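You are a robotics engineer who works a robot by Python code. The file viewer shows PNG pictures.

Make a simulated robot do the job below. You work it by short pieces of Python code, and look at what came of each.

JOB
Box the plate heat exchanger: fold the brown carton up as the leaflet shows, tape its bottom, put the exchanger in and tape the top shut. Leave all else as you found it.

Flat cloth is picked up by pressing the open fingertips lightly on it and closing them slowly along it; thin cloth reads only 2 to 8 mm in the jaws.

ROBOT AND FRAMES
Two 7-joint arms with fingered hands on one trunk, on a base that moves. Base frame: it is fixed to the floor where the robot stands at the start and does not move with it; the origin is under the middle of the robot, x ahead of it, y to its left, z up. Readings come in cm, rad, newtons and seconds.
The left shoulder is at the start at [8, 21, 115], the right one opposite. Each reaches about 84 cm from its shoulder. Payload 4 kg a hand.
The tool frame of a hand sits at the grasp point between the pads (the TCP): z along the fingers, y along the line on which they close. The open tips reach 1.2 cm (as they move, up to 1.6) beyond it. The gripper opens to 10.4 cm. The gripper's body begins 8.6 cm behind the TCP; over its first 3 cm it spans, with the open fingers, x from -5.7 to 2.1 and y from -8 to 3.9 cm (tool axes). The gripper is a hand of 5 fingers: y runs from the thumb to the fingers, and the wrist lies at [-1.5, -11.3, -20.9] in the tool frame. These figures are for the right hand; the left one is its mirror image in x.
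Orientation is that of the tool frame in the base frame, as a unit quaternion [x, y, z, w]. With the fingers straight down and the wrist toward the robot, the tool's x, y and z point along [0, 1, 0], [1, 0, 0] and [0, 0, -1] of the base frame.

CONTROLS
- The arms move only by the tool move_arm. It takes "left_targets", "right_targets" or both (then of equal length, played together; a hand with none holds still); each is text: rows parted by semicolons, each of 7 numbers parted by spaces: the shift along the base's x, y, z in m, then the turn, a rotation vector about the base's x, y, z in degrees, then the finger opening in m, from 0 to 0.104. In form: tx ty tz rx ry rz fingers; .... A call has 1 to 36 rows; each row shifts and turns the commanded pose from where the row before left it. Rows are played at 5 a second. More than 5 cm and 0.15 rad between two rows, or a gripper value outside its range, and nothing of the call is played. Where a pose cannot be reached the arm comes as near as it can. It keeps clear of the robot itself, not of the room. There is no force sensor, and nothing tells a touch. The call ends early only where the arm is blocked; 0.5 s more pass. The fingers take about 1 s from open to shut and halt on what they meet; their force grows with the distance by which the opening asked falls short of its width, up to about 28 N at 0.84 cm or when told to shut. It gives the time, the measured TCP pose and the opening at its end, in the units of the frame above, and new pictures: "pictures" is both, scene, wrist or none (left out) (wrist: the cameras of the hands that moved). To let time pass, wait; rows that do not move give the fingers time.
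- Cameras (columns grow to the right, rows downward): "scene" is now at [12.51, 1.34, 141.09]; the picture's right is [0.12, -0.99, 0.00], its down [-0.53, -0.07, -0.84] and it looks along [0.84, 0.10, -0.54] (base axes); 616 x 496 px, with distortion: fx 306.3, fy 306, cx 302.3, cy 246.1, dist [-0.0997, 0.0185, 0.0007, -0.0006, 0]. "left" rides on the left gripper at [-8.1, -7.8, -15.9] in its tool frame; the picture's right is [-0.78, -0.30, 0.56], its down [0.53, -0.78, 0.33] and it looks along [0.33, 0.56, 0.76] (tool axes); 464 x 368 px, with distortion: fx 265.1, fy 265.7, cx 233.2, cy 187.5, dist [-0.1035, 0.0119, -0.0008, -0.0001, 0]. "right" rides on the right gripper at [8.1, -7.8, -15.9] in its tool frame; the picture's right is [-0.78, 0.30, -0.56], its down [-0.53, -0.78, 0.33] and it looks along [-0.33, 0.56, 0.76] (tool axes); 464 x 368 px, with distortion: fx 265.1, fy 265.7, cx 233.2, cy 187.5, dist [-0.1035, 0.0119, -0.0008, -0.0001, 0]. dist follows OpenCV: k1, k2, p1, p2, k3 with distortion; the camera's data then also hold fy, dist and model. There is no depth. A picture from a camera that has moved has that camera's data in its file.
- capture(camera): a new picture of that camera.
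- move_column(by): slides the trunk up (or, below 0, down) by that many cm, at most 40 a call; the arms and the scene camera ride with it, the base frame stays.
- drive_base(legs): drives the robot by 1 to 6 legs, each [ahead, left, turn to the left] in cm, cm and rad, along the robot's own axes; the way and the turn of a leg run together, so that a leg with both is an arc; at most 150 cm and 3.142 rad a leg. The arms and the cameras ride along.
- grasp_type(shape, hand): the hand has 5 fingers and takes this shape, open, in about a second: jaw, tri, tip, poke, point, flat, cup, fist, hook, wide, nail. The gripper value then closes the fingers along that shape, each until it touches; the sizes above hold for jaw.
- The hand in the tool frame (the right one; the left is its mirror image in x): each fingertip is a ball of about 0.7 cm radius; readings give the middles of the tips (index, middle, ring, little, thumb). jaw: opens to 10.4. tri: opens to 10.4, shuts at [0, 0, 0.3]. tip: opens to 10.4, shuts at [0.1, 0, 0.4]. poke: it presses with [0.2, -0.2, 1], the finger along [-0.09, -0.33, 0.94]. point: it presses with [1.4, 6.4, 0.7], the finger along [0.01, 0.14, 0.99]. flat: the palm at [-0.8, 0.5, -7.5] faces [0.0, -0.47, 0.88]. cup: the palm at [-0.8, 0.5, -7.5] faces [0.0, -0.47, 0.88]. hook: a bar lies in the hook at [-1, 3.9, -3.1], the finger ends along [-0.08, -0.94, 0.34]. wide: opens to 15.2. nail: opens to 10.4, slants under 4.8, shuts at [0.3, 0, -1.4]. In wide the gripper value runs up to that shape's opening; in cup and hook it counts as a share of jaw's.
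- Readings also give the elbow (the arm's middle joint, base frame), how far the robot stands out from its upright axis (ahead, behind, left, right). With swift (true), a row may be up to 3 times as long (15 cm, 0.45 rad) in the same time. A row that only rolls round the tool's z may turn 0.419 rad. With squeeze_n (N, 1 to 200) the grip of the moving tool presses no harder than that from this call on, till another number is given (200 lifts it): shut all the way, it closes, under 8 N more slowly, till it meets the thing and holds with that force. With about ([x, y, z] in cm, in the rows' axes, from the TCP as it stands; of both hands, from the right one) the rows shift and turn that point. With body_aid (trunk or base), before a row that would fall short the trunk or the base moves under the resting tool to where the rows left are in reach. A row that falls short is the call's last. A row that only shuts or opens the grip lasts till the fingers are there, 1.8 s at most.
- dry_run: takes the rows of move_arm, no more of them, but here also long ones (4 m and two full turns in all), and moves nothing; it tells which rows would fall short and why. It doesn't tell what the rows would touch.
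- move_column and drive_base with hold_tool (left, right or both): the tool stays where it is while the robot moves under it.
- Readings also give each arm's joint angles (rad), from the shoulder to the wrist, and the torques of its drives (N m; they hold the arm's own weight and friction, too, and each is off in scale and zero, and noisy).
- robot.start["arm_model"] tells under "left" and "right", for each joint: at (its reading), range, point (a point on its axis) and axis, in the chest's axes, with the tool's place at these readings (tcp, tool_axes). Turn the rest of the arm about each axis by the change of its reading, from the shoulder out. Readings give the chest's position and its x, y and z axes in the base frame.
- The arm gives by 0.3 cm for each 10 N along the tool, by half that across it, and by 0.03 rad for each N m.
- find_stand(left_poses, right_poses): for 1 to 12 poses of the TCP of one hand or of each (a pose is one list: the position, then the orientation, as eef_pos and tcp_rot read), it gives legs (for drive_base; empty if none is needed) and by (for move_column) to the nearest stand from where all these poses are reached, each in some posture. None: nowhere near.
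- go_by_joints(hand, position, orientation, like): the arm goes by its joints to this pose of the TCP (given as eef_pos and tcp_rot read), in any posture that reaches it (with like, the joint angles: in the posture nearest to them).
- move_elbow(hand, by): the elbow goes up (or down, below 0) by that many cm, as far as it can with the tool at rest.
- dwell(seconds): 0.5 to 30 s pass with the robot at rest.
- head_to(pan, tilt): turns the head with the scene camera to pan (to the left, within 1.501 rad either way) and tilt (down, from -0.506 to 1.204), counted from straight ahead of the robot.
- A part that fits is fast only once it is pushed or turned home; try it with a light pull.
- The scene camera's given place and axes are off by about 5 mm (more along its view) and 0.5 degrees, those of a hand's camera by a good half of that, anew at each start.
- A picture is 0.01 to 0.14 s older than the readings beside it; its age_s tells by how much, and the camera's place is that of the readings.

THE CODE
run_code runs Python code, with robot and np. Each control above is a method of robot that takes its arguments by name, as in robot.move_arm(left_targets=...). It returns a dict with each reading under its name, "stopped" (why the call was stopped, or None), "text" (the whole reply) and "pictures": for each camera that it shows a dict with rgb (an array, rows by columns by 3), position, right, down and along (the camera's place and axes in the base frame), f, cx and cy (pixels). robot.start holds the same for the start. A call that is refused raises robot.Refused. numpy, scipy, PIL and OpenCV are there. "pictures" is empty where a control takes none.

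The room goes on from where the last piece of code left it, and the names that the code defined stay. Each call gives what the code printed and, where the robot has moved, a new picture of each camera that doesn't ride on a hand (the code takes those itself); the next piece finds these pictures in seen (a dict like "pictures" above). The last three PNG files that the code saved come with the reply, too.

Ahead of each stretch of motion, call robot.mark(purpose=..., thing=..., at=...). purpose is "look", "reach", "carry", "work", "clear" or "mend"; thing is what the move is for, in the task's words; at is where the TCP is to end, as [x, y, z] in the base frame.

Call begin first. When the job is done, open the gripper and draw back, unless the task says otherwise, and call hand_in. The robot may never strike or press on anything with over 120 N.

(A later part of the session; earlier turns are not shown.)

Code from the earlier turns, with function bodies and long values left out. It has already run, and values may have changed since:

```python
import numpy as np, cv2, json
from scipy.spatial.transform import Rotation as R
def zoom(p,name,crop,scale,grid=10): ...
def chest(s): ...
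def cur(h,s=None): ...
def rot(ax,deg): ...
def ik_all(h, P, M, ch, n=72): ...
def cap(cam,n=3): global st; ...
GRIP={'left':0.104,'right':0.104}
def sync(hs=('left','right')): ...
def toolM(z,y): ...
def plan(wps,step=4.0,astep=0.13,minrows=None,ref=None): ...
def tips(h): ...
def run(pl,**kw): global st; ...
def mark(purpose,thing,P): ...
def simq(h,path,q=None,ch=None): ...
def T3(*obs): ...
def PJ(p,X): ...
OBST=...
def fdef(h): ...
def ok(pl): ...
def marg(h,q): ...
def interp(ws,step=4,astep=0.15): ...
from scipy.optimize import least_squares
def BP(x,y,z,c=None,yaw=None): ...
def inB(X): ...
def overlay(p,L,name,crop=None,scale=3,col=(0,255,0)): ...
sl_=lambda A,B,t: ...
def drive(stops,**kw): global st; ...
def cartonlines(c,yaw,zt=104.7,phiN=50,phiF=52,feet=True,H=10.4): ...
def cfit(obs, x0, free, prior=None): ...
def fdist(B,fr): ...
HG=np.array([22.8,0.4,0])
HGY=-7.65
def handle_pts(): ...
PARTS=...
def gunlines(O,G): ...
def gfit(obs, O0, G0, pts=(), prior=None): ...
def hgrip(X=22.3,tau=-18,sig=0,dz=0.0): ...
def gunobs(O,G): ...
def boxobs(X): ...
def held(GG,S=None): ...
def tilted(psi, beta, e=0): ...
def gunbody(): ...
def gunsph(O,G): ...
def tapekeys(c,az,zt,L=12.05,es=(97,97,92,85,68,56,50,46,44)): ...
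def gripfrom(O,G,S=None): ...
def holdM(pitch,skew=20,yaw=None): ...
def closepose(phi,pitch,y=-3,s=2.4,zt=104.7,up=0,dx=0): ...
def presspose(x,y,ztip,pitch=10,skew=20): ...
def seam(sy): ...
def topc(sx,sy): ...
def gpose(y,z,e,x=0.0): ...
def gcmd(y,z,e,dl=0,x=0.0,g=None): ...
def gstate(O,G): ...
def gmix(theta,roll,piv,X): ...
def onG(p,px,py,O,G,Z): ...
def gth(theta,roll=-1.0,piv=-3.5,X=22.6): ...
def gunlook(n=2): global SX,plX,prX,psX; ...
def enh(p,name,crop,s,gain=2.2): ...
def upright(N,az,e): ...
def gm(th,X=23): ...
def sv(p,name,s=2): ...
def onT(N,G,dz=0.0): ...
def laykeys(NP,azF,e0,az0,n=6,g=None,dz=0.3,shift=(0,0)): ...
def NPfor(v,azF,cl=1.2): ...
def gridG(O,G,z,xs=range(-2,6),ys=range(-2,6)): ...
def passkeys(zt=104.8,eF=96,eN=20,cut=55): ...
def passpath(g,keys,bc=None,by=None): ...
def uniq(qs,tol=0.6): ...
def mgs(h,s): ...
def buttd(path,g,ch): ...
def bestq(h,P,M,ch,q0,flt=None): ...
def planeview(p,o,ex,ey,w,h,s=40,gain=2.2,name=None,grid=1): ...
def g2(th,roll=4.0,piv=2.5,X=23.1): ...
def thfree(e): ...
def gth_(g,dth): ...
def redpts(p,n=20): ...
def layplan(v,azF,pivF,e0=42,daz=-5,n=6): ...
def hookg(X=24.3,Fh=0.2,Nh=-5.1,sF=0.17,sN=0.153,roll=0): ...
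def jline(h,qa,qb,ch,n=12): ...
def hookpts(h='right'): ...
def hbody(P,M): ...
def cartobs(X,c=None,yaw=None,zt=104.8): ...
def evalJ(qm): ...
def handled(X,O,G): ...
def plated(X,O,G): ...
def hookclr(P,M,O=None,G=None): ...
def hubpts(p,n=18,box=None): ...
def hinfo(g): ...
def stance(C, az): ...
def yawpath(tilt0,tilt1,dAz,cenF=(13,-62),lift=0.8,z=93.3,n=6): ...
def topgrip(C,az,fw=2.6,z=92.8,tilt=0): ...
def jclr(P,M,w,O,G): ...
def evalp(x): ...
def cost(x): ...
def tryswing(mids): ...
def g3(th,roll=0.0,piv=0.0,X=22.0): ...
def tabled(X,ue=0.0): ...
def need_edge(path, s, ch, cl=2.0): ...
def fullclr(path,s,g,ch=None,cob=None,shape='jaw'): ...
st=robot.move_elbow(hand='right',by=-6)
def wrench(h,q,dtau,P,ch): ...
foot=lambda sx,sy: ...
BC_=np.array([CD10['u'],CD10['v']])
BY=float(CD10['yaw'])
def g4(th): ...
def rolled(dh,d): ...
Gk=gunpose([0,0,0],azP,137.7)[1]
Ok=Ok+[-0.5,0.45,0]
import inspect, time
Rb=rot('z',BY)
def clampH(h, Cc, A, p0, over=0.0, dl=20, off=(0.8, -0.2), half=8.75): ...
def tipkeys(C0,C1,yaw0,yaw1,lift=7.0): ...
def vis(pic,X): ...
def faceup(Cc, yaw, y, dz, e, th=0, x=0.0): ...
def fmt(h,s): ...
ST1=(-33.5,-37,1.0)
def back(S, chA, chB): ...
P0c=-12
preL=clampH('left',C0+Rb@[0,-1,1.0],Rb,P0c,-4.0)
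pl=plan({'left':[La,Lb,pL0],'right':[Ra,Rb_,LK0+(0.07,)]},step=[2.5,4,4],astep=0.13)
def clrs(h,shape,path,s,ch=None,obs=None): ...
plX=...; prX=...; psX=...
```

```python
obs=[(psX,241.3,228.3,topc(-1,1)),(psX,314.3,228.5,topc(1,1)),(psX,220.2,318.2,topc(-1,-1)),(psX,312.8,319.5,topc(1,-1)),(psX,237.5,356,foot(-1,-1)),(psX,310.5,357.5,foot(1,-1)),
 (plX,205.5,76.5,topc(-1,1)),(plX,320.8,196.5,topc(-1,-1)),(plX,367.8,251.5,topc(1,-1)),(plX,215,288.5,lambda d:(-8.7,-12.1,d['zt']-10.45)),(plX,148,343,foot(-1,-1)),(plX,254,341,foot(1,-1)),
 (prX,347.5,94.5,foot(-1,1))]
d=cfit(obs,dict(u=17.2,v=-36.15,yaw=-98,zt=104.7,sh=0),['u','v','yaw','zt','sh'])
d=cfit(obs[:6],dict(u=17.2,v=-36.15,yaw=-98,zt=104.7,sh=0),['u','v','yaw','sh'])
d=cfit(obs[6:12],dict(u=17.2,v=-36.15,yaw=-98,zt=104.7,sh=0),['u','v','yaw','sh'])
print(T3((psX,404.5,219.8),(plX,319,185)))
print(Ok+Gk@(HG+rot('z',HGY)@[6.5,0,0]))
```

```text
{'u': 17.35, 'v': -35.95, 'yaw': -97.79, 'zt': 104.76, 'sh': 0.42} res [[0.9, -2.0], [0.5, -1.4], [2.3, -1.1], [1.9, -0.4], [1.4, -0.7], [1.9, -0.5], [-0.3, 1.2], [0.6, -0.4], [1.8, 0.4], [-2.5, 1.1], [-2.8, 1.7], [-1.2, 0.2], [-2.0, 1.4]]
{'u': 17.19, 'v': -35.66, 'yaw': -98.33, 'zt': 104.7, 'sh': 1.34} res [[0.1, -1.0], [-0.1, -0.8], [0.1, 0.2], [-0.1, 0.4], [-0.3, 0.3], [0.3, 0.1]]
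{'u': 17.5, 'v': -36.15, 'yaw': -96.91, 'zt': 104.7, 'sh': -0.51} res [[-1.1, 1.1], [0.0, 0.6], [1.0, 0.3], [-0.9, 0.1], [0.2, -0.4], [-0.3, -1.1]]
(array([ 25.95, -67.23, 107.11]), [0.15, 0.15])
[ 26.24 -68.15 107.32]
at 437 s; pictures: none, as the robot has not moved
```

```python
BC_=np.array([17.35,-35.95]); BY=-97.8; Rb=rot('z',BY); C0=np.r_[BC_,99.6]
def flappinch(Cc,A,side,ty,depth=3.5,yo=0.0,tau=0.0):
    # side: -1 left (x=-8.6) / +1 right flap in carton axes; ty: sign of tool y along carton x
    M=A@toolM([0,0,1],[ty,0,0])@rot('v',tau)
    return Cc+A@[side*8.6,yo,-13.6+depth],M
ch=chest(st); C1=np.array([24.0,-36.5,98.05]); A1=Rb@rot('u',-90)
TK=tipkeys(C0,C1,BY,BY)
sL=simq('left',interp([cur('left')]+[clampH('left',c,A,P0c,0.6) for c,A in TK])); qe=sL[-1][0]; Se=clampH('left',*TK[-1],P0c,0.6); print(fmt('left',sL),qe)
for side,ty in ((-1,-1),(-1,1),(1,-1),(1,1)):
  for tau in (-20,0,20):
    S1=flappinch(C1,A1,side,ty,tau=tau)
    s1=simq('left',interp([Se,(Se[0]+[-12,6,4],sl_(Se[1],S1[1],0.4)),(S1[0]-S1[1][:,2]*7,S1[1]),S1]),qe,ch)
    for dr in (1,-1):
        K=[flappinch(C1+[0,0,5*min(1,a/20,(180-a)/20)],A1@rot('z',dr*a),side,ty,tau=tau) for a in range(0,181,10)]
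        s2=simq('left',K,s1[-1][0],ch); A2=A1@rot('z',180)
        K3=[flappinch(C1+[0,0,z],R.from_rotvec(Rb[:,0]*np.radians(-a)).as_matrix()@A2,side,ty,tau=tau) for a,z in ((0,0),(10,2),(20,3),(30,3),(45,2.5),(60,1.5),(75,-1.5),(90,-6.8))]
        s3=simq('left',interp(K3),s2[-1][0],ch)
        if max(x[1] for x in s1+s2+s3)<3: print(side,ty,tau,dr,fmt('left',s1),fmt('left',s2),fmt('left',s3),s1[-1][0].round(1),s2[-1][0].round(1),s3[-1][0].round(1))
        else: print(side,ty,tau,dr,'no',[round(max(x[1] for x in s),1) for s in (s1,s2,s3)],s1[-1][0].round(1))
```

```text
e0.0 m[0.5, 1.0, 1.5, 0.8, 1.1, 0.6, 1.4] [ 0.53  1.01 -0.99  1.06  1.55 -1.43  1.63]
-1 -1 -20 1 no [np.float64(12.9), np.float64(11.3), np.float64(2.2)] [ 1.8  0.  -2.6  1.6 -1.5 -1.3  3. ]
-1 -1 -20 -1 no [np.float64(12.9), np.float64(18.1), np.float64(28.9)] [ 1.8  0.  -2.6  1.6 -1.5 -1.3  3. ]
-1 -1 0 1 no [np.float64(6.1), np.float64(5.0), np.float64(0.0)] [ 1.8  0.  -2.6  1.5 -1.4 -1.3  3. ]
-1 -1 0 -1 no [np.float64(6.1), np.float64(14.8), np.float64(15.1)] [ 1.8  0.  -2.6  1.5 -1.4 -1.3  3. ]
-1 -1 20 1 no [np.float64(0.0), np.float64(0.0), np.float64(11.2)] [ 1.   0.1 -1.8  1.5 -1.2 -1.4  2.9]
-1 -1 20 -1 no [np.float64(0.0), np.float64(2.1), np.float64(15.1)] [ 1.   0.1 -1.8  1.5 -1.2 -1.4  2.9]
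-1 1 -20 1 no [np.float64(1.6), np.float64(28.6), np.float64(9.6)] [ 1.9 -0.8 -1.   1.7  0.6 -1.6  3. ]
-1 1 -20 -1 no [np.float64(1.6), np.float64(21.2), np.float64(19.7)] [ 1.9 -0.8 -1.   1.7  0.6 -1.6  3. ]
-1 1 0 1 no [np.float64(0.0), np.float64(12.7), np.float64(7.6)] [ 1.7 -0.5 -0.9  1.5  1.2 -1.5  2.8]
-1 1 0 -1 no [np.float64(0.0), np.float64(16.6), np.float64(19.9)] [ 1.7 -0.5 -0.9  1.5  1.2 -1.5  2.8]
-1 1 20 1 no [np.float64(0.0), np.float64(0.2), np.float64(12.3)] [ 1.6 -0.3 -1.   1.2  1.7 -1.5  2.4]
-1 1 20 -1 no [np.float64(0.0), np.float64(12.0), np.float64(24.2)] [ 1.6 -0.3 -1.   1.2  1.7 -1.5  2.4]
1 -1 -20 1 no [np.float64(12.7), np.float64(11.9), np.float64(11.1)] [ 1.6 -0.3 -2.6  1.2 -1.7 -1.4  3. ]
1 -1 -20 -1 no [np.float64(12.7), np.float64(11.9), np.float64(29.1)] [ 1.6 -0.3 -2.6  1.2 -1.7 -1.4  3. ]
1 -1 0 1 no [np.float64(6.0), np.float64(6.0), np.float64(11.8)] [ 1.6 -0.4 -2.6  1.2 -1.6 -1.4  3. ]
1 -1 0 -1 no [np.float64(6.0), np.float64(12.6), np.float64(23.2)] [ 1.6 -0.4 -2.6  1.2 -1.6 -1.4  3. ]
1 -1 20 1 no [np.float64(0.2), np.float64(0.2), np.float64(6.1)] [-1.5  0.5  0.6  1.1 -1.6 -1.5  3. ]
1 -1 20 -1 no [np.float64(0.2), np.float64(0.2), np.float64(6.5)] [-1.5  0.5  0.6  1.1 -1.6 -1.5  3. ]
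1 1 -20 1 no [np.float64(0.0), np.float64(1.7), np.float64(3.7)] [ 1.5 -1.  -1.   1.7  0.6 -1.1  3. ]
1 1 -20 -1 no [np.float64(0.0), np.float64(25.4), np.float64(23.8)] [ 1.5 -1.  -1.   1.7  0.6 -1.1  3. ]
1 1 0 1 no [np.float64(0.0), np.float64(0.0), np.float64(8.0)] [ 1.5 -0.9 -0.8  1.5  1.  -1.2  2.5]
1 1 0 -1 no [np.float64(0.0), np.float64(20.2), np.float64(19.0)] [ 1.5 -0.9 -0.8  1.5  1.  -1.2  2.5]
1 1 20 1 no [np.float64(0.0), np.float64(0.0), np.float64(12.4)] [ 1.5 -0.7 -0.9  1.2  1.4 -1.3  2.1]
1 1 20 -1 no [np.float64(0.0), np.float64(15.7), np.float64(22.9)] [ 1.5 -0.7 -0.9  1.2  1.4 -1.3  2.1]
at 437 s; pictures: none, as the robot has not moved
```

```python
t0=time.time()
for side,ty in ((-1,-1),(1,-1),(-1,1),(1,1)):
  for tau in (0,20):
    S1=flappinch(C1,A1,side,ty,tau=tau); sols=ik_all('left',*S1,ch,n=30); out=[]
    for q in sols:
      if marg('left',q)<0.1: continue
      for dr in (1,-1):
        K=[flappinch(C1+[0,0,5*min(1,a/20,(180-a)/20)],A1@rot('z',dr*a),side,ty,tau=tau) for a in range(0,181,12)]
        s2=simq('left',K,q,ch); A2=A1@rot('z',180)
        if max(x[1] for x in s2)>0.3: continue
        K3=[flappinch(C1+[0,0,z],R.from_rotvec(Rb[:,0]*np.radians(-a)).as_matrix()@A2,side,ty,tau=tau) for a,z in ((0,0),(10,2),(20,3),(30,3),(45,2.5),(60,1.5),(75,-1.5),(90,-6.8))]
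        s3=simq('left',interp(K3),s2[-1][0],ch)
        out.append((max(x[1] for x in s3)>0.3,-round(min(mgs('left',s2).min(),mgs('left',s3).min()),2),round(mgs('left',s2).min(),2),dr,q.round(1).tolist(),s2[-1][0].round(1).tolist(),s3[-1][0].round(1).tolist()))
    out.sort(); print(side,ty,tau,len(sols)); 
    for o in out[:3]: print('    ',o)
print(time.time()-t0)
```

```text
-1 -1 0 21
     (np.False_, np.float64(-0.11), np.float64(0.71), 1, [-0.3, -0.0, -0.5, 1.3, 1.5, 1.3, 0.3], [-0.5, -0.1, -0.1, 1.5, -0.8, 0.3, -0.8], [-0.4, 1.1, 0.2, 0.6, -2.6, 1.6, 1.8])
     (np.False_, np.float64(-0.11), np.float64(0.72), 1, [-0.0, -0.0, -0.8, 1.3, 1.5, 1.3, 0.3], [-0.2, -0.1, -0.3, 1.5, -0.9, 0.3, -0.7], [-0.3, 1.1, -0.1, 0.6, -2.5, 1.5, 1.8])
     (np.False_, np.float64(-0.11), np.float64(0.72), 1, [-0.0, -0.0, -0.7, 1.3, 1.5, 1.3, 0.3], [-0.3, -0.1, -0.3, 1.5, -0.9, 0.3, -0.7], [-0.3, 1.1, -0.0, 0.6, -2.5, 1.5, 1.8])
-1 -1 20 26
     (np.False_, np.float64(-0.11), np.float64(0.5), 1, [1.1, -0.6, -1.2, 1.5, 1.1, 0.7, -0.2], [0.6, -0.1, -1.1, 1.2, -0.6, 0.8, -1.4], [-0.1, 0.9, -0.6, 1.1, -2.2, 1.2, 1.9])
     (np.False_, np.float64(-0.11), np.float64(0.53), 1, [0.1, -0.0, -0.9, 1.5, 1.8, 1.3, -0.3], [0.3, -0.1, -0.8, 1.2, -0.5, 0.8, -1.4], [-0.2, 0.8, -0.4, 1.1, -2.3, 1.3, 1.9])
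     (np.False_, np.float64(-0.0), np.float64(0.07), 1, [-1.7, 1.1, 2.3, 1.5, -0.3, 0.4, 0.8], [-1.8, 0.6, 2.1, 1.2, -1.5, 1.2, -1.0], [-0.6, 0.8, 0.5, 1.1, -2.9, 1.5, 1.6])
1 -1 0 24
     (np.False_, np.float64(-0.24), np.float64(0.24), 1, [-1.0, 0.5, -0.4, 0.8, 1.8, 1.7, 0.4], [0.4, -0.2, -0.2, 1.5, -1.5, 1.0, -0.2], [0.1, 1.1, -0.3, 0.7, -2.3, 1.7, 1.6])
     (np.False_, np.float64(-0.13), np.float64(0.13), 1, [1.5, -0.9, -1.3, 0.8, 0.1, 1.2, 0.7], [0.9, -0.2, -0.6, 1.5, -1.6, 1.1, -0.2], [0.2, 1.1, -0.7, 0.7, -1.9, 1.6, 1.7])
     (np.False_, np.float64(-0.1), np.float64(0.1), 1, [1.5, -1.0, -1.0, 0.8, -0.3, 1.2, 0.8], [1.1, -0.3, -0.7, 1.5, -1.7, 1.2, -0.2], [0.2, 1.2, -0.8, 0.7, -1.7, 1.5, 1.7])
1 -1 20 18
     (np.False_, np.float64(-0.0), np.float64(0.0), 1, [1.4, -0.6, -2.1, 1.1, 1.3, 1.3, -0.1], [1.1, -0.1, -0.8, 1.2, -1.2, 1.3, -0.8], [0.4, 0.9, -0.8, 1.1, -1.9, 1.4, 1.6])
     (np.False_, np.float64(-0.0), np.float64(0.14), -1, [-0.6, 1.2, -2.3, 1.1, 0.8, -1.9, -2.4], [1.5, 0.5, -2.1, 1.2, -0.0, 0.9, -1.3], [0.3, 1.8, -2.6, 1.1, 0.3, 0.7, 0.9])
     (np.False_, np.float64(-0.0), np.float64(0.27), 1, [-1.6, 0.5, 0.8, 1.1, 1.5, 1.4, -0.1], [-0.6, -0.1, 0.6, 1.2, -0.9, 1.1, -0.9], [-0.3, 0.8, 0.6, 1.1, -2.9, 1.7, 1.2])
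-1 1 0 23
     (np.True_, np.float64(-0.0), np.float64(0.0), -1, [-1.3, 0.6, 2.2, 1.5, -2.1, 1.6, -0.4], [-1.4, 1.1, 2.6, 0.8, -0.8, 1.3, 1.0], [-0.7, 1.4, 2.6, 0.0, 0.0, 1.7, -1.0])
     (np.True_, np.float64(-0.0), np.float64(0.0), -1, [-1.3, 0.6, 2.2, 1.5, -2.1, 1.6, -0.4], [-1.4, 1.1, 2.6, 0.8, -0.8, 1.3, 1.0], [-0.7, 1.4, 2.6, 0.0, 0.0, 1.7, -1.0])
     (np.True_, np.float64(-0.0), np.float64(0.0), -1, [-1.0, 0.8, 2.3, 1.5, -2.4, 1.8, -0.6], [-1.4, 1.1, 2.6, 0.8, -0.8, 1.3, 1.0], [-0.7, 1.4, 2.6, 0.0, 0.0, 1.7, -1.0])
-1 1 20 23
     (np.True_, np.float64(-0.0), np.float64(0.0), -1, [-1.3, 0.4, 2.1, 1.2, -1.7, 1.6, -0.8], [-1.5, 1.4, 2.6, 1.1, -0.7, 1.0, 0.7], [-0.7, 1.4, 2.6, 0.0, 0.1, 1.8, -1.2])
     (np.True_, np.float64(-0.0), np.float64(0.0), -1, [-1.3, 0.4, 2.1, 1.2, -1.7, 1.6, -0.8], [-1.5, 1.4, 2.6, 1.1, -0.7, 1.0, 0.7], [-0.7, 1.4, 2.6, 0.0, 0.1, 1.8, -1.2])
     (np.True_, np.float64(-0.0), np.float64(0.0), -1, [-1.0, 0.7, 2.3, 1.2, -2.2, 1.9, -0.9], [-1.5, 1.4, 2.6, 1.1, -0.7, 1.0, 0.7], [-0.7, 1.4, 2.6, 0.0, 0.1, 1.8, -1.2])
1 1 0 24
     (np.False_, np.float64(-0.16), np.float64(0.7), -1, [-1.1, -0.1, 0.4, 1.5, -0.5, 0.2, -1.0], [-0.9, -0.0, 0.1, 1.3, 1.5, 1.3, 0.3], [-0.6, 1.0, 0.3, 0.7, 2.2, 1.8, -1.5])
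     (np.False_, np.float64(-0.12), np.float64(0.7), -1, [-1.0, -0.1, 0.3, 1.5, -0.6, 0.2, -1.0], [-0.8, -0.0, 0.0, 1.3, 1.5, 1.3, 0.3], [-0.5, 1.0, 0.2, 0.7, 2.3, 1.8, -1.5])
     (np.False_, np.float64(-0.0), np.float64(0.0), -1, [-1.8, 0.8, 2.2, 1.5, -2.0, 1.1, -0.6], [-1.4, 1.1, 2.6, 1.3, -1.0, 1.0, 1.5], [-0.7, 1.7, 2.6, 0.7, -0.0, 1.2, -1.2])
1 1 20 22
     (np.True_, np.float64(-0.0), np.float64(0.0), -1, [-1.5, 0.8, 2.3, 1.2, -1.9, 1.5, -1.1], [-1.4, 1.3, 2.6, 1.5, -1.1, 0.7, 1.3], [-0.4, 1.4, 2.6, 0.0, 0.0, 1.8, -1.4])
     (np.True_, np.float64(-0.0), np.float64(0.0), -1, [-1.4, 0.9, 2.4, 1.2, -2.1, 1.6, -1.1], [-1.4, 1.3, 2.6, 1.5, -1.1, 0.7, 1.3], [-0.4, 1.4, 2.6, 0.0, 0.0, 1.8, -1.4])
     (np.True_, np.float64(-0.0), np.float64(0.0), 1, [-1.7, 0.6, 2.1, 1.2, 1.6, -1.2, 2.1], [-1.4, 1.3, 2.6, 1.5, -1.1, 0.7, 1.3], [-0.4, 1.4, 2.6, 0.0, 0.0, 1.8, -1.4])
77.57586765289307
at 437 s; pictures: none, as the robot has not moved
```

```python
Ok2=Ok+np.array([-0.4,0.9,0]); GSK=gunsph(Ok2,Gk)
mark('reach','brown carton',clampH('right',C0,Rb,P0c,0.5)[0])
st=robot.grasp_type(shape='flat',hand='right'); GRIP['right']=0.104; print(st['stopped'],st['right_width'],st['left_width'],GRIP)
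sync()
wR=[clampH('right',C0+Rb@[0,5,12],Rb@rot('u',-50),P0c,-2.0),clampH('right',C0+Rb@[0,0.5,4],Rb@rot('u',-18),P0c,-2.4),clampH('right',C0,Rb,P0c,-1.5)]
SL=cur('left'); tL=clampH('left',C0,Rb,P0c,-1.5)
wL=[SL,(SL[0]*0.5+tL[0]*0.5,sl_(SL[1],tL[1],0.5)),tL]
pl=plan({'left':wL,'right':wR},step=[4.5,3.5,2.5],astep=0.14)
sL=simq('left',pl['left']); sR=simq('right',pl['right']); print(len(sL),fmt('left',sL),fmt('right',sR),sR[-1][0])
o=clrs('left','flat',pl['left'],sL); o=clrs('right','flat',pl['right'],sR); print(np.round(o['gun'],1),np.round(o['box'],1))
TK=tipkeys(C0,C1,BY,BY)
for h,s in (('left',sL),('right',sR)):
    pa=interp([clampH(h,c,A,P0c,0.6) for c,A in TK]); s2=simq(h,pa,s[-1][0]); print(fmt(h,s2)); clrs(h,'flat',pa,s2,obs={'leaf':OBST['leaflet'],'exch':OBST['exch'],'table':OBST['table']})
print(ok(pl))
```

```text
None 9.59 0.0 {'left': 0.104, 'right': 0.104}
17 e0.0 m[0.5, 1.1, 1.6, 1.2, 1.1, 0.5, 2.4] e0.0 m[1.7, 0.7, 2.3, 0.4, 0.7, 0.4, 0.8] [ 0.06 -0.32  0.02  1.45  2.18 -0.91 -0.87]
left {'box': (1.4, 16), 'leaf': (44.5, 16), 'exch': (4.4, 0), 'table': (3.2, 16), 'gun': (30.3, 16)}
right {'box': (1.4, 16), 'leaf': (21.4, 0), 'exch': (27.2, 0), 'table': (5.4, 16), 'gun': (5.0, 16)}
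[19.9 19.4 18.4 17.1 16.6 16.5 16.  16.  15.8 14.5 12.7 11.1  9.6  8.3  7.1  6.   5. ] [3.8 2.3 2.3 2.4 2.6 3.3 4.2 5.  4.8 3.7 2.7 2.4 2.3 2.2 2.  1.7 1.4]
e0.0 m[0.4, 1.0, 1.4, 0.8, 1.3, 0.6, 1.4]
left {'leaf': (40.7, 13), 'exch': (9.0, 0), 'table': (8.2, 0), 'gun': (29.1, 0)}
e0.0 m[1.6, 0.8, 2.3, 0.5, 0.8, 0.2, 1.3]
right {'leaf': (18.8, 13), 'exch': (30.8, 13), 'table': (9.6, 0), 'gun': (8.6, 0)}
dry [17, 17] every row is in reach
left fingertips at the last pose, as now bent (base frame): [[75.9, 19.3, 101.4], [77.5, 19.7, 99.5], [76.9, 19.9, 97.1], [75.0, 20.4, 94.5], [70.9, 20.3, 103.5]]
right fingertips at the last pose, as now bent (base frame): [[80.9, -2.3, 101.5], [82.2, -1.5, 99.5], [81.4, -1.6, 97.1], [80.2, -3.0, 94.5], [76.4, -5.0, 103.8]]
True
at 438 s; pictures: scene
```

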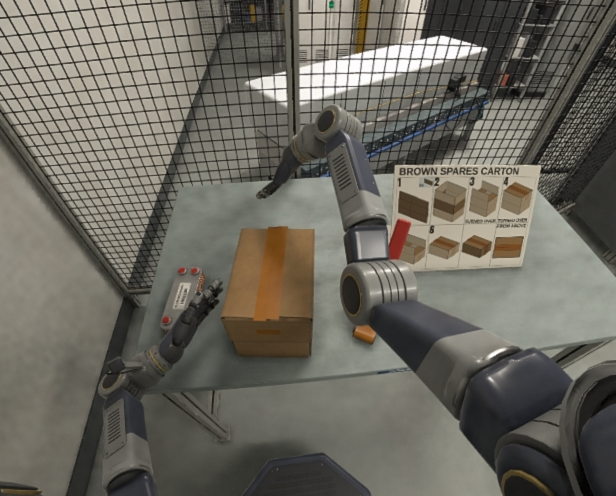

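```python
wL.append(clampH('left',C0,Rb,P0c,0.5)); wR.append(clampH('right',C0,Rb,P0c,0.5))
pl=plan({'left':wL,'right':wR},step=[4.0,3.5,2.5,0.7],astep=0.14)
run(pl); print(fdef('left')); print(fdef('right')); print([inB(t).round(2).tolist() for t in tips('left')]); print([inB(t).round(2).tolist() for t in tips('right')])
print(st['left_joint torques'],st['right_joint torques'])
```

```text
left tcp [  8.98 -28.96  98.39] err [ 0.14  0.17 -0.06] rot [-0.17  0.19  0.12] w 0.0 elbow [-28.82 -18.91 102.83] q [1.365, -0.079, -0.977, 1.248, 1.74, -1.382, -0.553]
right tcp [  7.27 -40.31  98.43] err [-0.05 -0.08 -0.02] rot [-0.13  0.01 -0.27] w 0.0 elbow [-37.22 -57.08 104.83] q [0.108, -0.321, -0.077, 1.457, 2.194, -0.867, -0.902]
[[-0.03, -0.03, 0.4], [0.1, 0.17, -0.33], [0.02, -0.04, -0.06], [0.07, 0.06, -0.29], [-0.05, -0.04, 0.01]]
[[0.11, -0.05, -0.01], [-0.06, 0.11, -0.47], [-0.01, 0.06, -0.1], [-0.01, -0.01, -0.0], [-0.15, -0.03, 0.05]]
[[-9.23, -0.66, 101.33], [-9.43, 1.17, 99.42], [-9.57, 0.53, 97.05], [-10.45, -1.31, 94.45], [-11.27, -5.27, 103.45]]
[[9.53, -0.73, 101.52], [9.5, 0.99, 99.55], [9.51, 0.47, 97.18], [10.15, -1.64, 94.56], [11.12, -5.42, 103.33]]
[-1.68, 0.16, -2.47, 7.0, 0.82, -0.89, -0.11] [-1.34, 1.15, -0.5, 7.31, 0.08, -1.15, -0.02]
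at 443 s; pictures: scene
```

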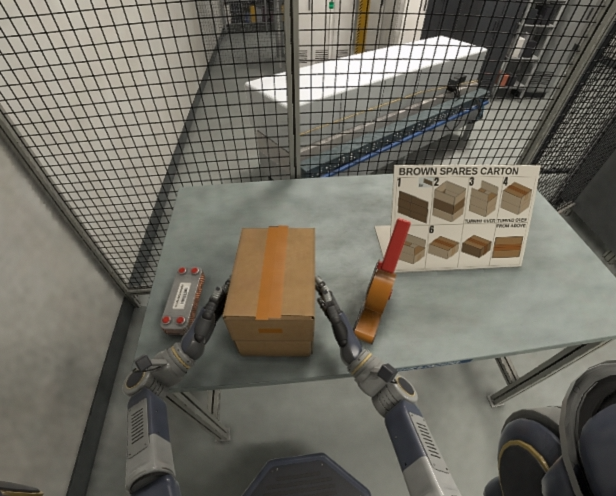

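```python
C1=np.array([24.0,-36.5,98.05]); TK=tipkeys(C0,C1,BY,BY); OV=0.9
mark('carry','brown carton',clampH('left',*TK[-1],P0c,OV)[0])
pl=plan({h:[clampH(h,c,A,P0c,OV) for c,A in TK[:3]] for h in ('left','right')},step=[0.4,1.5,2.0],astep=0.11)
print(len(pl['left'])); run(pl); print(fdef('left')); print(fdef('right'))
def boxlines(Cc,A,flaps=True):
    P=lambda x,y,z: Cc+A@[x,y,z]; L=[]; w,l=8.7,12.1
    for z in (5.2,-5.2)+((-13.6,) if flaps else ()): L.append([P(-w,-l,z),P(-w,l,z),P(w,l,z),P(w,-l,z),P(-w,-l,z)])
    for x in (-w,w):
        for y in (-l,l): L.append([P(x,y,5.2),P(x,y,-13.6 if flaps else -5.2)])
    return L
psX=cap('scene',1); overlay(psX,boxlines(*TK[2]),'a.png',crop=(120,150,460,420),scale=3.5)
```

```text
7
left tcp [ 10.46 -29.41 107.18] err [0.18 0.24 0.06] rot [ 0.24 -0.    1.57] w 9.58 elbow [-29.4 -20.  103.3] q [1.278, -0.119, -0.927, 1.733, 1.342, -1.29, 0.222]
right tcp [  8.89 -40.42 107.16] err [ 0.01 -0.45  0.04] rot [-0.33  0.03 -1.17] w 9.61 elbow [-38.22 -60.14 105.38] q [-0.164, -0.367, 0.086, 1.946, 1.382, -0.539, 0.288]
[[-0.04, -0.05, -0.02], [0.05, 0.06, -0.27], [-0.05, -0.07, 0.06], [0.07, 0.06, -0.29], [-0.05, -0.04, 0.01]]
[[0.18, -0.03, 0.04], [-0.16, 0.03, -0.35], [0.02, -0.07, 0.05], [0.0, -0.04, 0.17], [-0.15, -0.03, 0.05]]
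at 445 s; pictures: scene, a.png
```

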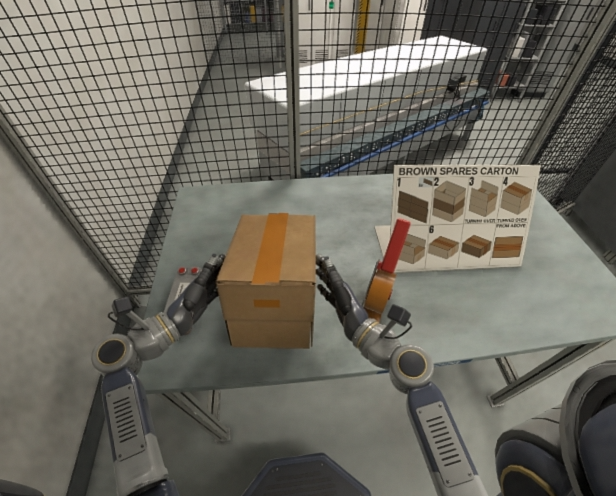

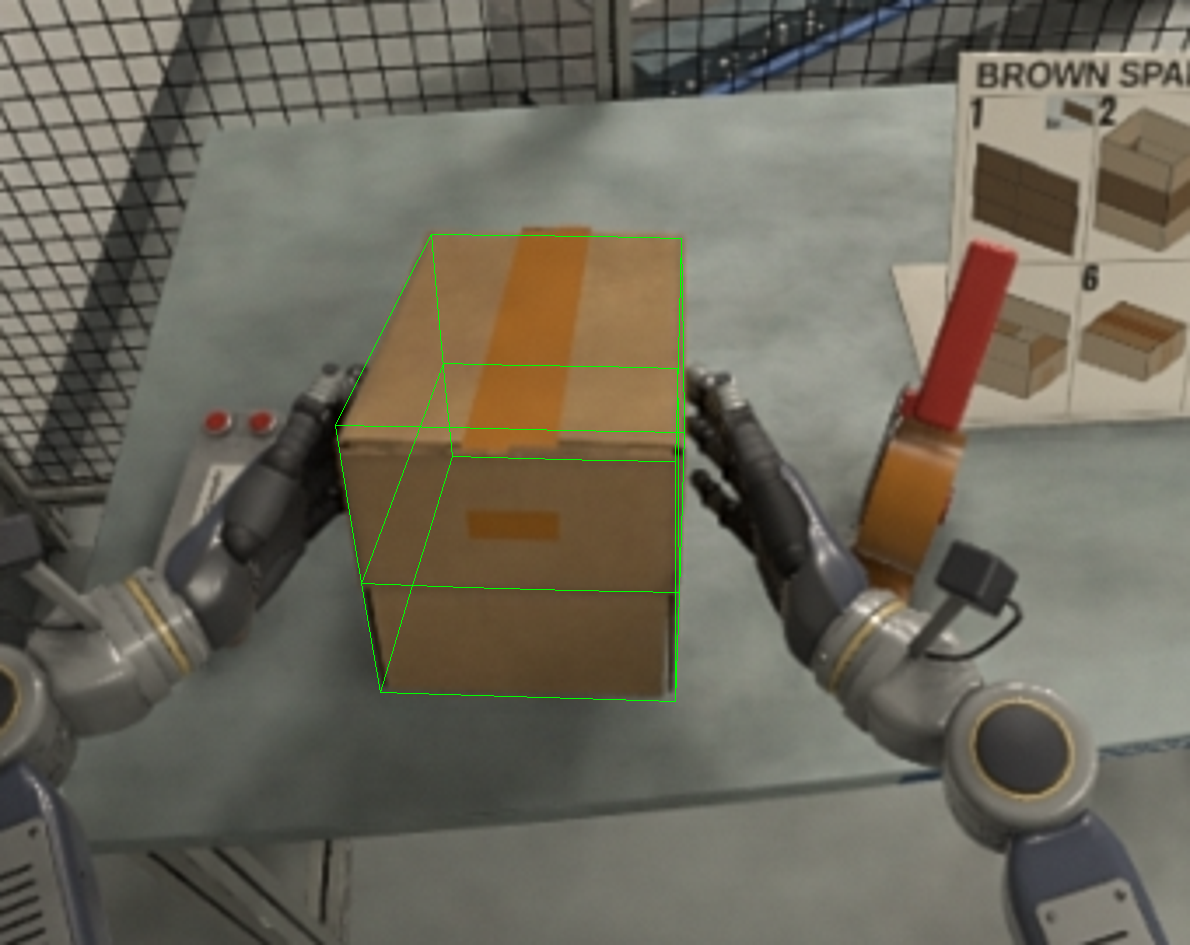

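```python
OV=1.4
KK=TK[3:6]+[(C1+[0,0,1.2],Rb@rot('u',-92))]
pl=plan({h:[clampH(h,c,A,P0c,OV) for c,A in KK] for h in ('left','right')},step=[2.5,2.5,2.5,2.0],astep=0.11)
print(len(pl['left']),ok(pl)); run(pl); print(fdef('left')); print(fdef('right'))
psX=cap('scene',1); overlay(psX,boxlines(C1+[0,0,1.2],Rb@rot('u',-90)),'a.png',crop=(120,120,460,400),scale=3.5)
plX=cap('left',1); overlay(plX,boxlines(C1+[0,0,1.2],Rb@rot('u',-90)),'b.png',scale=2)
```

```text
dry [13, 13] every row is in reach
left fingertips at the last pose, as now bent (base frame): [[85.5, 19.5, 99.8], [83.7, 18.7, 98.3], [81.3, 18.4, 98.9], [78.5, 18.7, 100.7], [87.2, 21.5, 104.4]]
right fingertips at the last pose, as now bent (base frame): [[89.3, 2.9, 99.7], [87.2, 2.7, 98.3], [85.0, 1.9, 98.9], [82.7, 0.8, 101.0], [91.6, 1.7, 104.4]]
13 True
left tcp [ 24.19 -31.07 108.27] err [ 0.36  0.65 -0.37] rot [ 2.38 -0.08  0.56] w 9.58 elbow [ -5.18  -2.3  116.35] q [0.494, 1.023, -0.948, 1.059, 1.491, -1.471, 1.695]
right tcp [ 22.58 -41.7  108.33] err [ 0.03 -0.65 -0.31] rot [-2.42  0.31 -0.51] w 0.01 elbow [-10.06 -56.84 107.25] q [-0.037, 0.618, 0.131, 1.443, 0.665, -1.768, 1.81]
[[-0.04, -0.05, -0.02], [0.09, 0.05, -0.1], [0.03, -0.19, 0.03], [0.07, 0.06, -0.29], [-0.05, -0.04, 0.01]]
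[[0.14, -0.02, 0.17], [0.05, 0.01, -0.11], [0.02, -0.07, 0.05], [-0.15, -0.04, -0.0], [-0.15, -0.03, 0.05]]
at 449 s; pictures: scene, a.png, b.png
```

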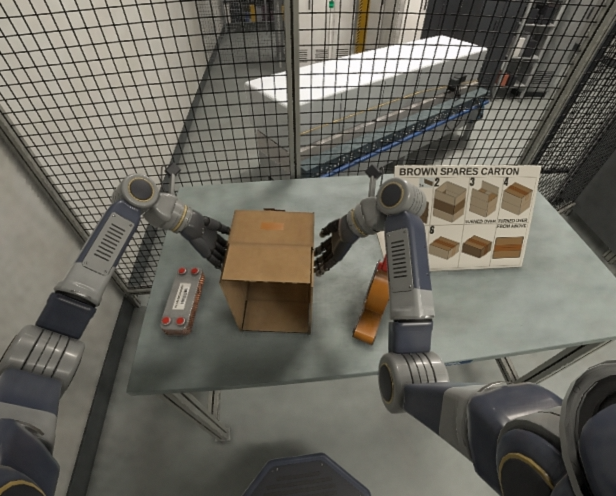

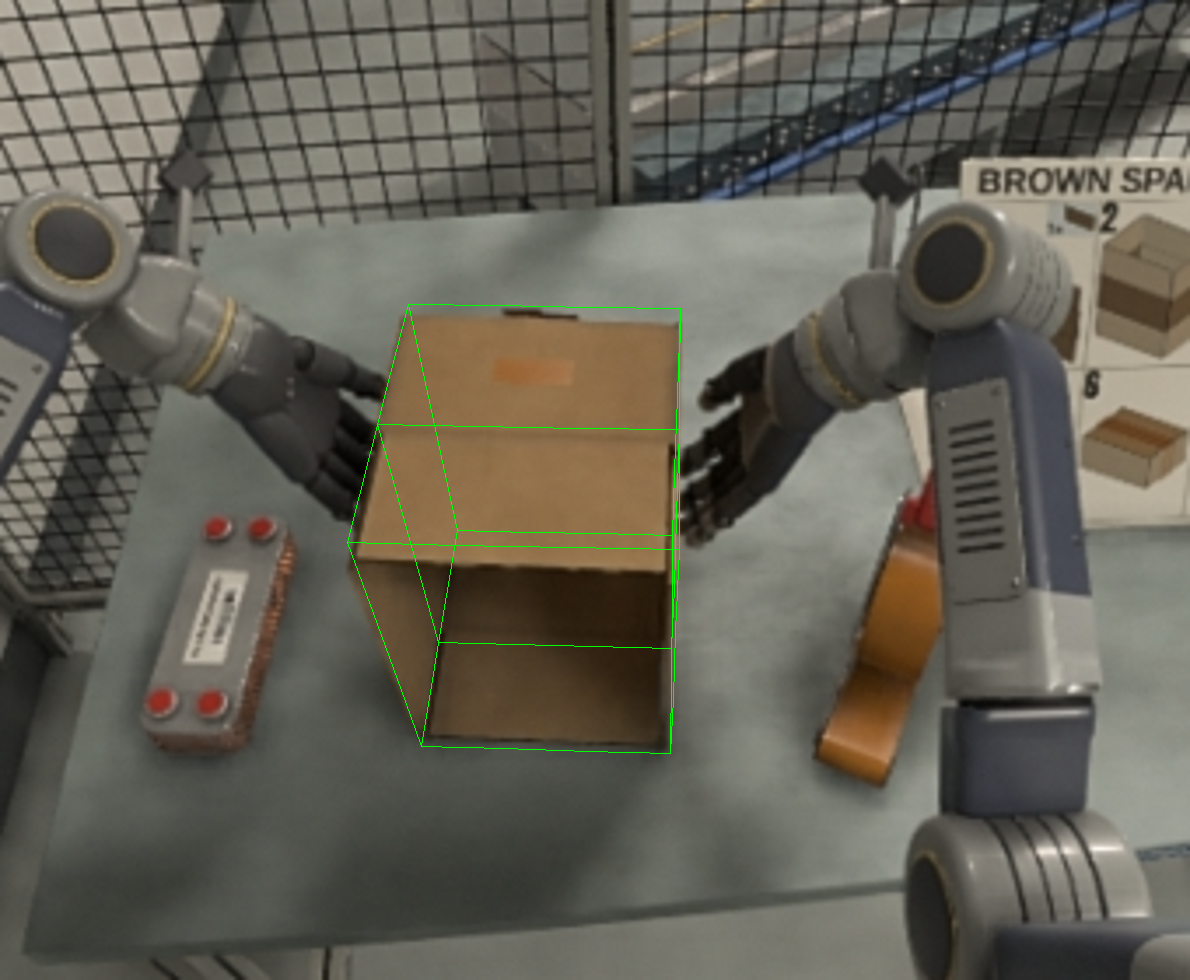

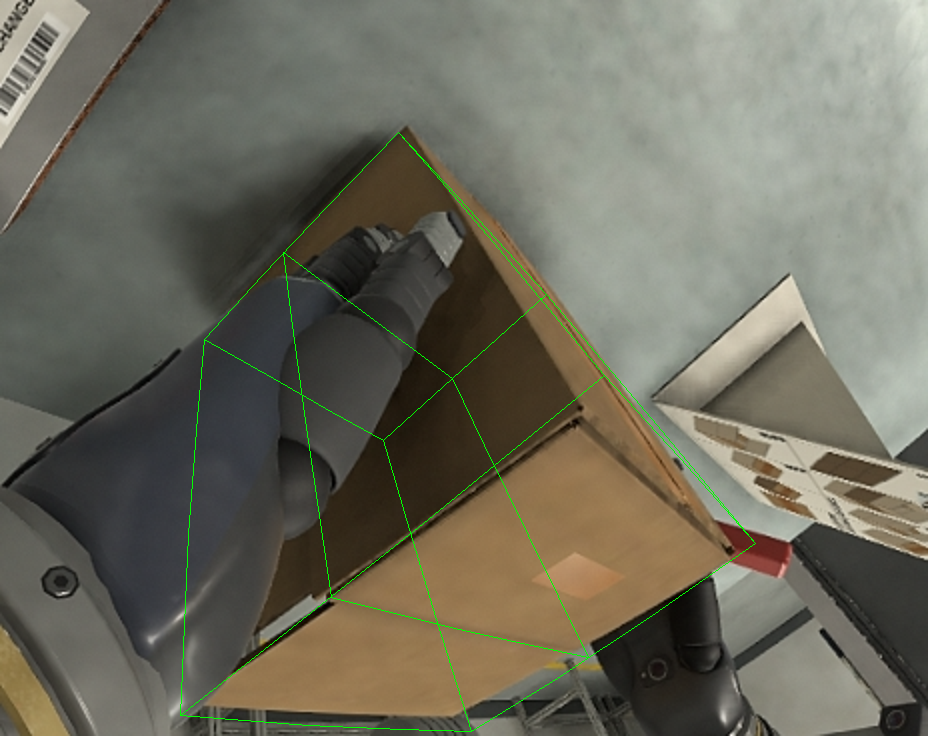

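```python
Ae=Rb@rot('u',-94.5); Ce=C1+[0,0,0.35]
pl=plan({h:[clampH(h,Ce,Ae,P0c,1.2)] for h in ('left','right')},step=0.4,astep=0.11); run(pl)
mark('clear','brown carton',clampH('left',Ce,Ae,P0c,-4)[0])
pl=plan({h:[clampH(h,Ce,Ae,P0c,-0.5),clampH(h,Ce+[0,0,2],Ae,P0c,-4)] for h in ('left','right')},step=[0.9,2.5],astep=0.11); run(pl)
psX=cap('scene',2); plX=cap('left',2); prX=cap('right',2)
zoom(psX,'a.png',(205,195,405,355),6); overlay(plX,boxlines(C1,A1),'b.png',scale=2.5); overlay(prX,boxlines(C1,A1)+gunlines(Ok2,Gk),'c.png',scale=2.5)
```

```text
left tcp [ 24.5  -30.83 107.57] err [ 0.24  0.76 -0.25] rot [ 2.44 -0.38  0.41] w 9.58 elbow [ -5.13  -2.93 116.77] q [0.464, 1.04, -0.946, 0.99, 1.503, -1.489, 1.681]
right tcp [ 22.86 -41.92 107.47] err [-0.07 -0.61 -0.35] rot [-2.22 -0.03 -0.37] w 9.58 elbow [ -9.39 -57.09 107.49] q [-0.026, 0.637, 0.134, 1.388, 0.672, -1.777, 1.805]
left tcp [ 25.03 -26.38 109.78] err [ 0.06  0.05 -0.04] rot [ 0.03  0.01 -0.02] w 9.58 elbow [ -5.02  -1.04 117.99] q [0.525, 1.094, -0.916, 0.922, 1.576, -1.574, 1.597]
right tcp [ 22.22 -46.34 109.69] err [-0.01  0.12 -0.13] rot [ 0.09 -0.09  0.07] w 9.58 elbow [ -8.72 -58.27 107.7 ] q [0.063, 0.663, 0.18, 1.408, 0.726, -1.892, 1.756]
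at 451 s; pictures: scene, a.png, b.png, c.png
```

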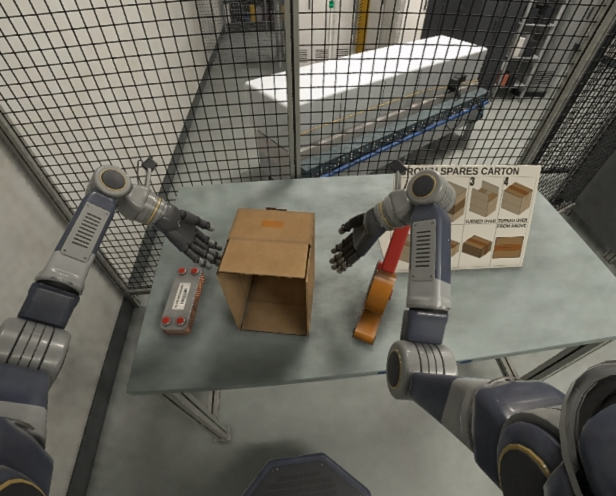

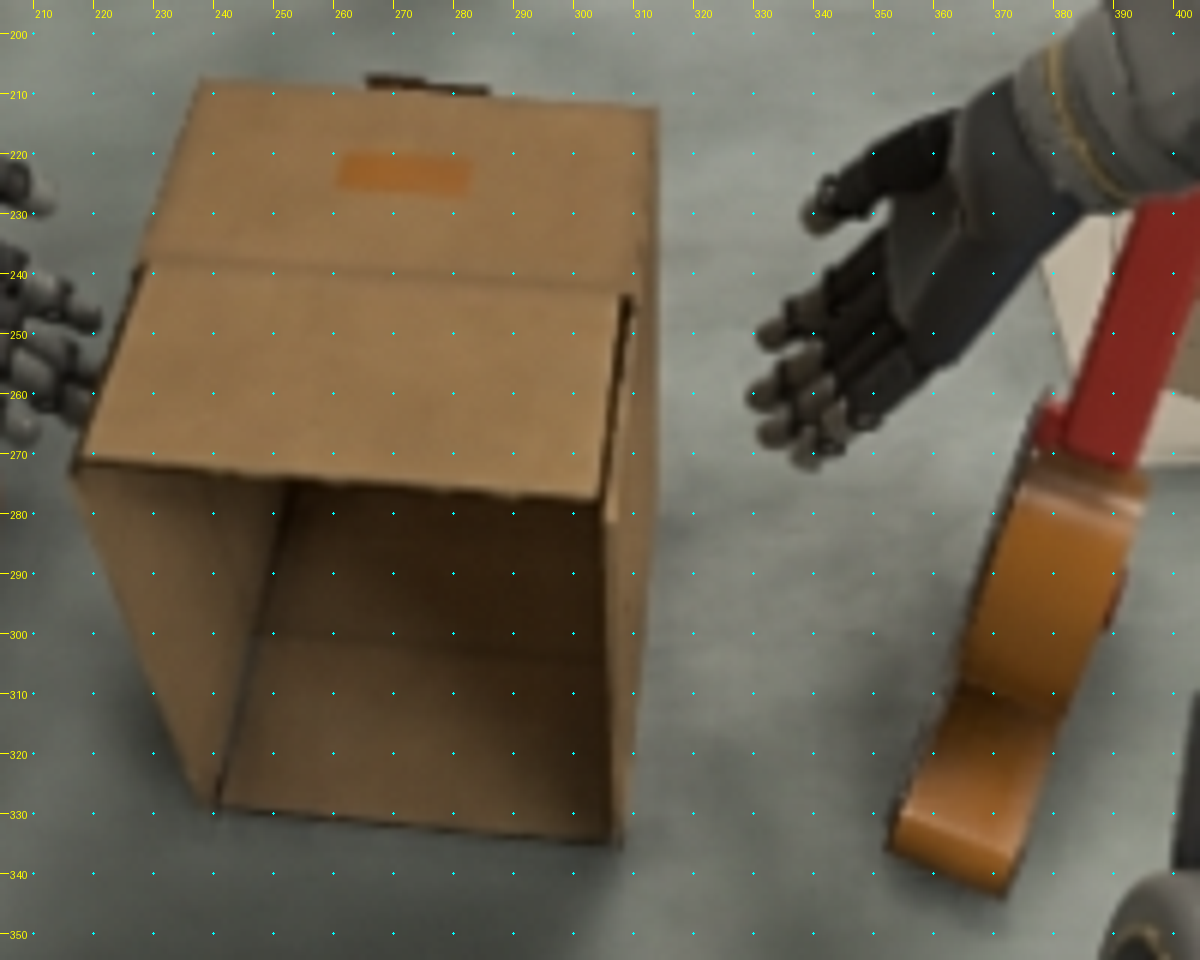

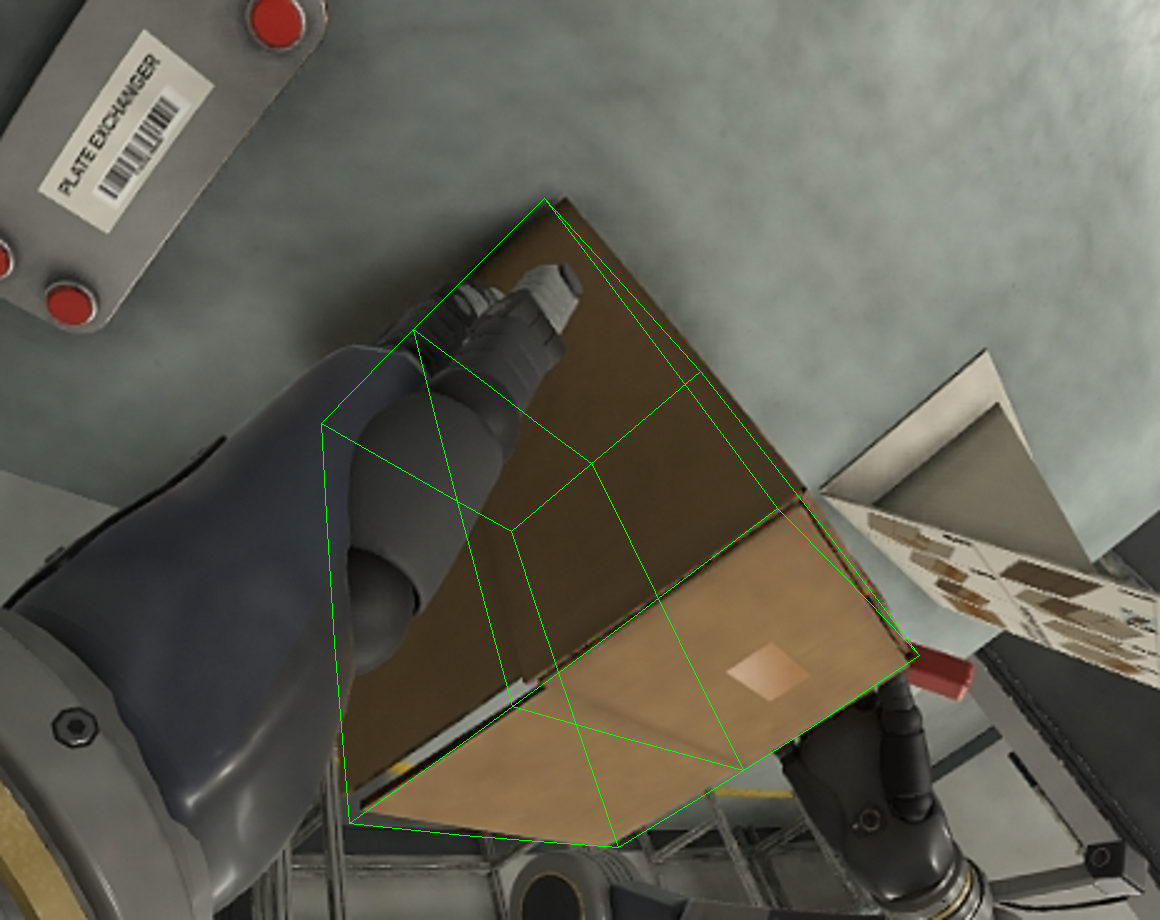

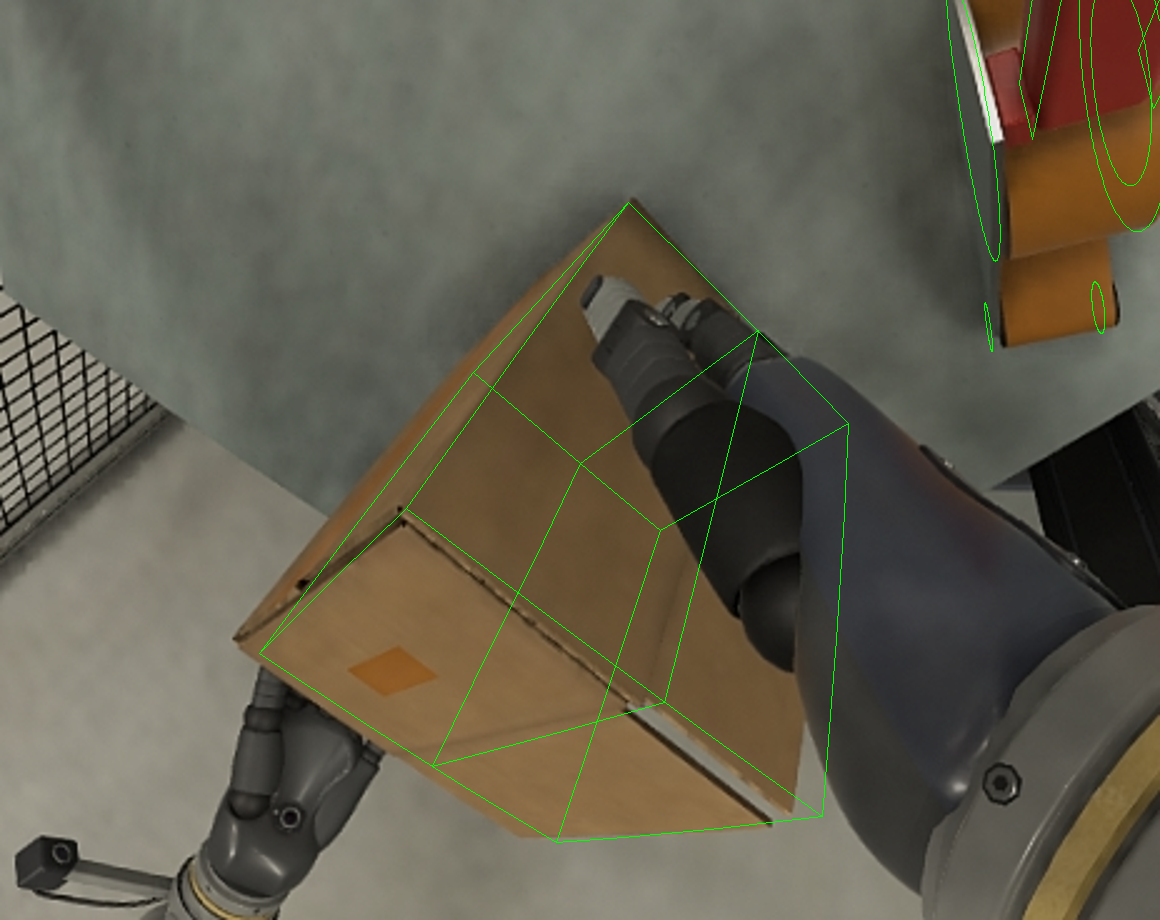

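```python
def bfit(obs,Cc,A,full=False):
    def T(x):
        if full: return Cc+x[:3],R.from_rotvec(x[3:]/20).as_matrix()@A
        return Cc+[x[0],x[1],0],rot('z',x[2])@A
    def res(x):
        c,B=T(x); return np.concatenate([PJ(p,c+B@np.array(X,float))[0]-[px,py] for p,px,py,X in obs])
    s=least_squares(res,np.zeros(6 if full else 3),loss='soft_l1'); c,B=T(s.x)
    print('C',c.round(2),'x',B[:,0].round(3),'z',B[:,2].round(3),'yaw %.1f'%np.degrees(np.arctan2(B[1,0],B[0,0])),s.fun.reshape(-1,2).round(1).tolist()); return c,B
f=lambda x,y:(x/2.5-.5,y/2.5-.5)
ob=[(psX,238,207.3,(-8.7,-12.15,5.0)),(psX,314.2,212.4,(8.7,-12.15,5.0)),(psX,218,270.3,(-8.25,-12.2,-13.6)),(psX,304.7,277,(8.25,-12.2,-13.6)),(psX,241,329,(-8.25,12.0,-13.6)),(psX,306,335,(8.25,12.0,-13.6)),
 (plX,*f(803,497),(-8.7,-12.1,5.0)),(plX,*f(566,199),(-8.7,12.05,5.1)),(plX,*f(915,657),(8.7,-12.1,5.0)),(plX,*f(360,808),(-8.25,-12.2,-13.6)),(plX,*f(618,846),(8.25,-12.2,-13.6)),
 (prX,*f(402,516),(8.7,-12.1,5.0)),(prX,*f(633,198),(8.7,12.05,5.1)),(prX,*f(234,639),(-8.7,-12.1,5.0)),(prX,*f(772,824),(8.25,-12.2,-13.6)),(prX,*f(523,838),(-8.25,-12.2,-13.6))]
Cs,As=bfit(ob,C1,A1); bfit(ob,C1,A1,True); bfit(ob[:6],C1,A1); bfit(ob[6:11],C1,A1); bfit(ob[11:],C1,A1)
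print(list(PARTS))
overlay(psX,gunlines(Ok2,Gk),'a.png',crop=(340,200,430,355),scale=7)
zoom(prX,'b.png',(364,0,464,150),7)
```

```text
C [ 24.78 -36.42  98.05] x [-0.2  -0.98  0.  ] z [ 0.98 -0.2   0.  ] yaw -101.5 [[0.4, -0.3], [0.0, -1.0], [0.2, 1.9], [0.4, 1.8], [-2.0, 0.7], [-1.2, 0.6], [3.8, -4.5], [-1.1, -5.5], [2.1, -0.5], [-0.5, 0.1], [-4.7, -0.1], [2.6, -3.7], [-1.6, 0.8], [2.4, -0.1], [5.3, -1.4], [3.2, -1.7]]
C [ 24.76 -36.54  98.19] x [-0.2  -0.98  0.01] z [ 0.98 -0.2  -0.  ] yaw -101.4 [[0.2, -0.4], [-0.2, -2.0], [-0.0, 1.6], [0.2, 0.6], [-0.9, 0.9], [0.0, 0.2], [3.8, -5.2], [-0.1, -3.7], [3.7, 0.9], [-0.6, 0.5], [-3.8, 1.9], [-0.2, -1.4], [-0.5, 0.2], [2.1, -0.2], [4.2, 1.4], [2.7, -1.4]]
C [ 25.   -36.44  98.05] x [-0.2  -0.98  0.  ] z [ 0.98 -0.2   0.  ] yaw -101.4 [[0.4, -0.8], [-0.1, -1.8], [0.6, 1.1], [0.6, 0.7], [-1.8, 0.0], [-1.1, -0.3]]
C [ 24.48 -36.66  98.05] x [-0.19 -0.98  0.  ] z [ 0.98 -0.19  0.  ] yaw -100.8 [[0.5, 0.1], [-2.2, -2.4], [1.4, 0.7], [0.9, 2.6], [-3.7, 0.6]]
C [ 24.9  -35.95  98.05] x [-0.21 -0.98  0.  ] z [ 0.98 -0.21  0.  ] yaw -102.3 [[0.9, -0.8], [-3.2, 3.2], [0.5, -0.0], [0.2, -0.6], [-0.3, -2.0]]
['handle', 'hub', 'face', 'roll', 'roller', 'rend']
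at 451 s; pictures: a.png, b.png
```

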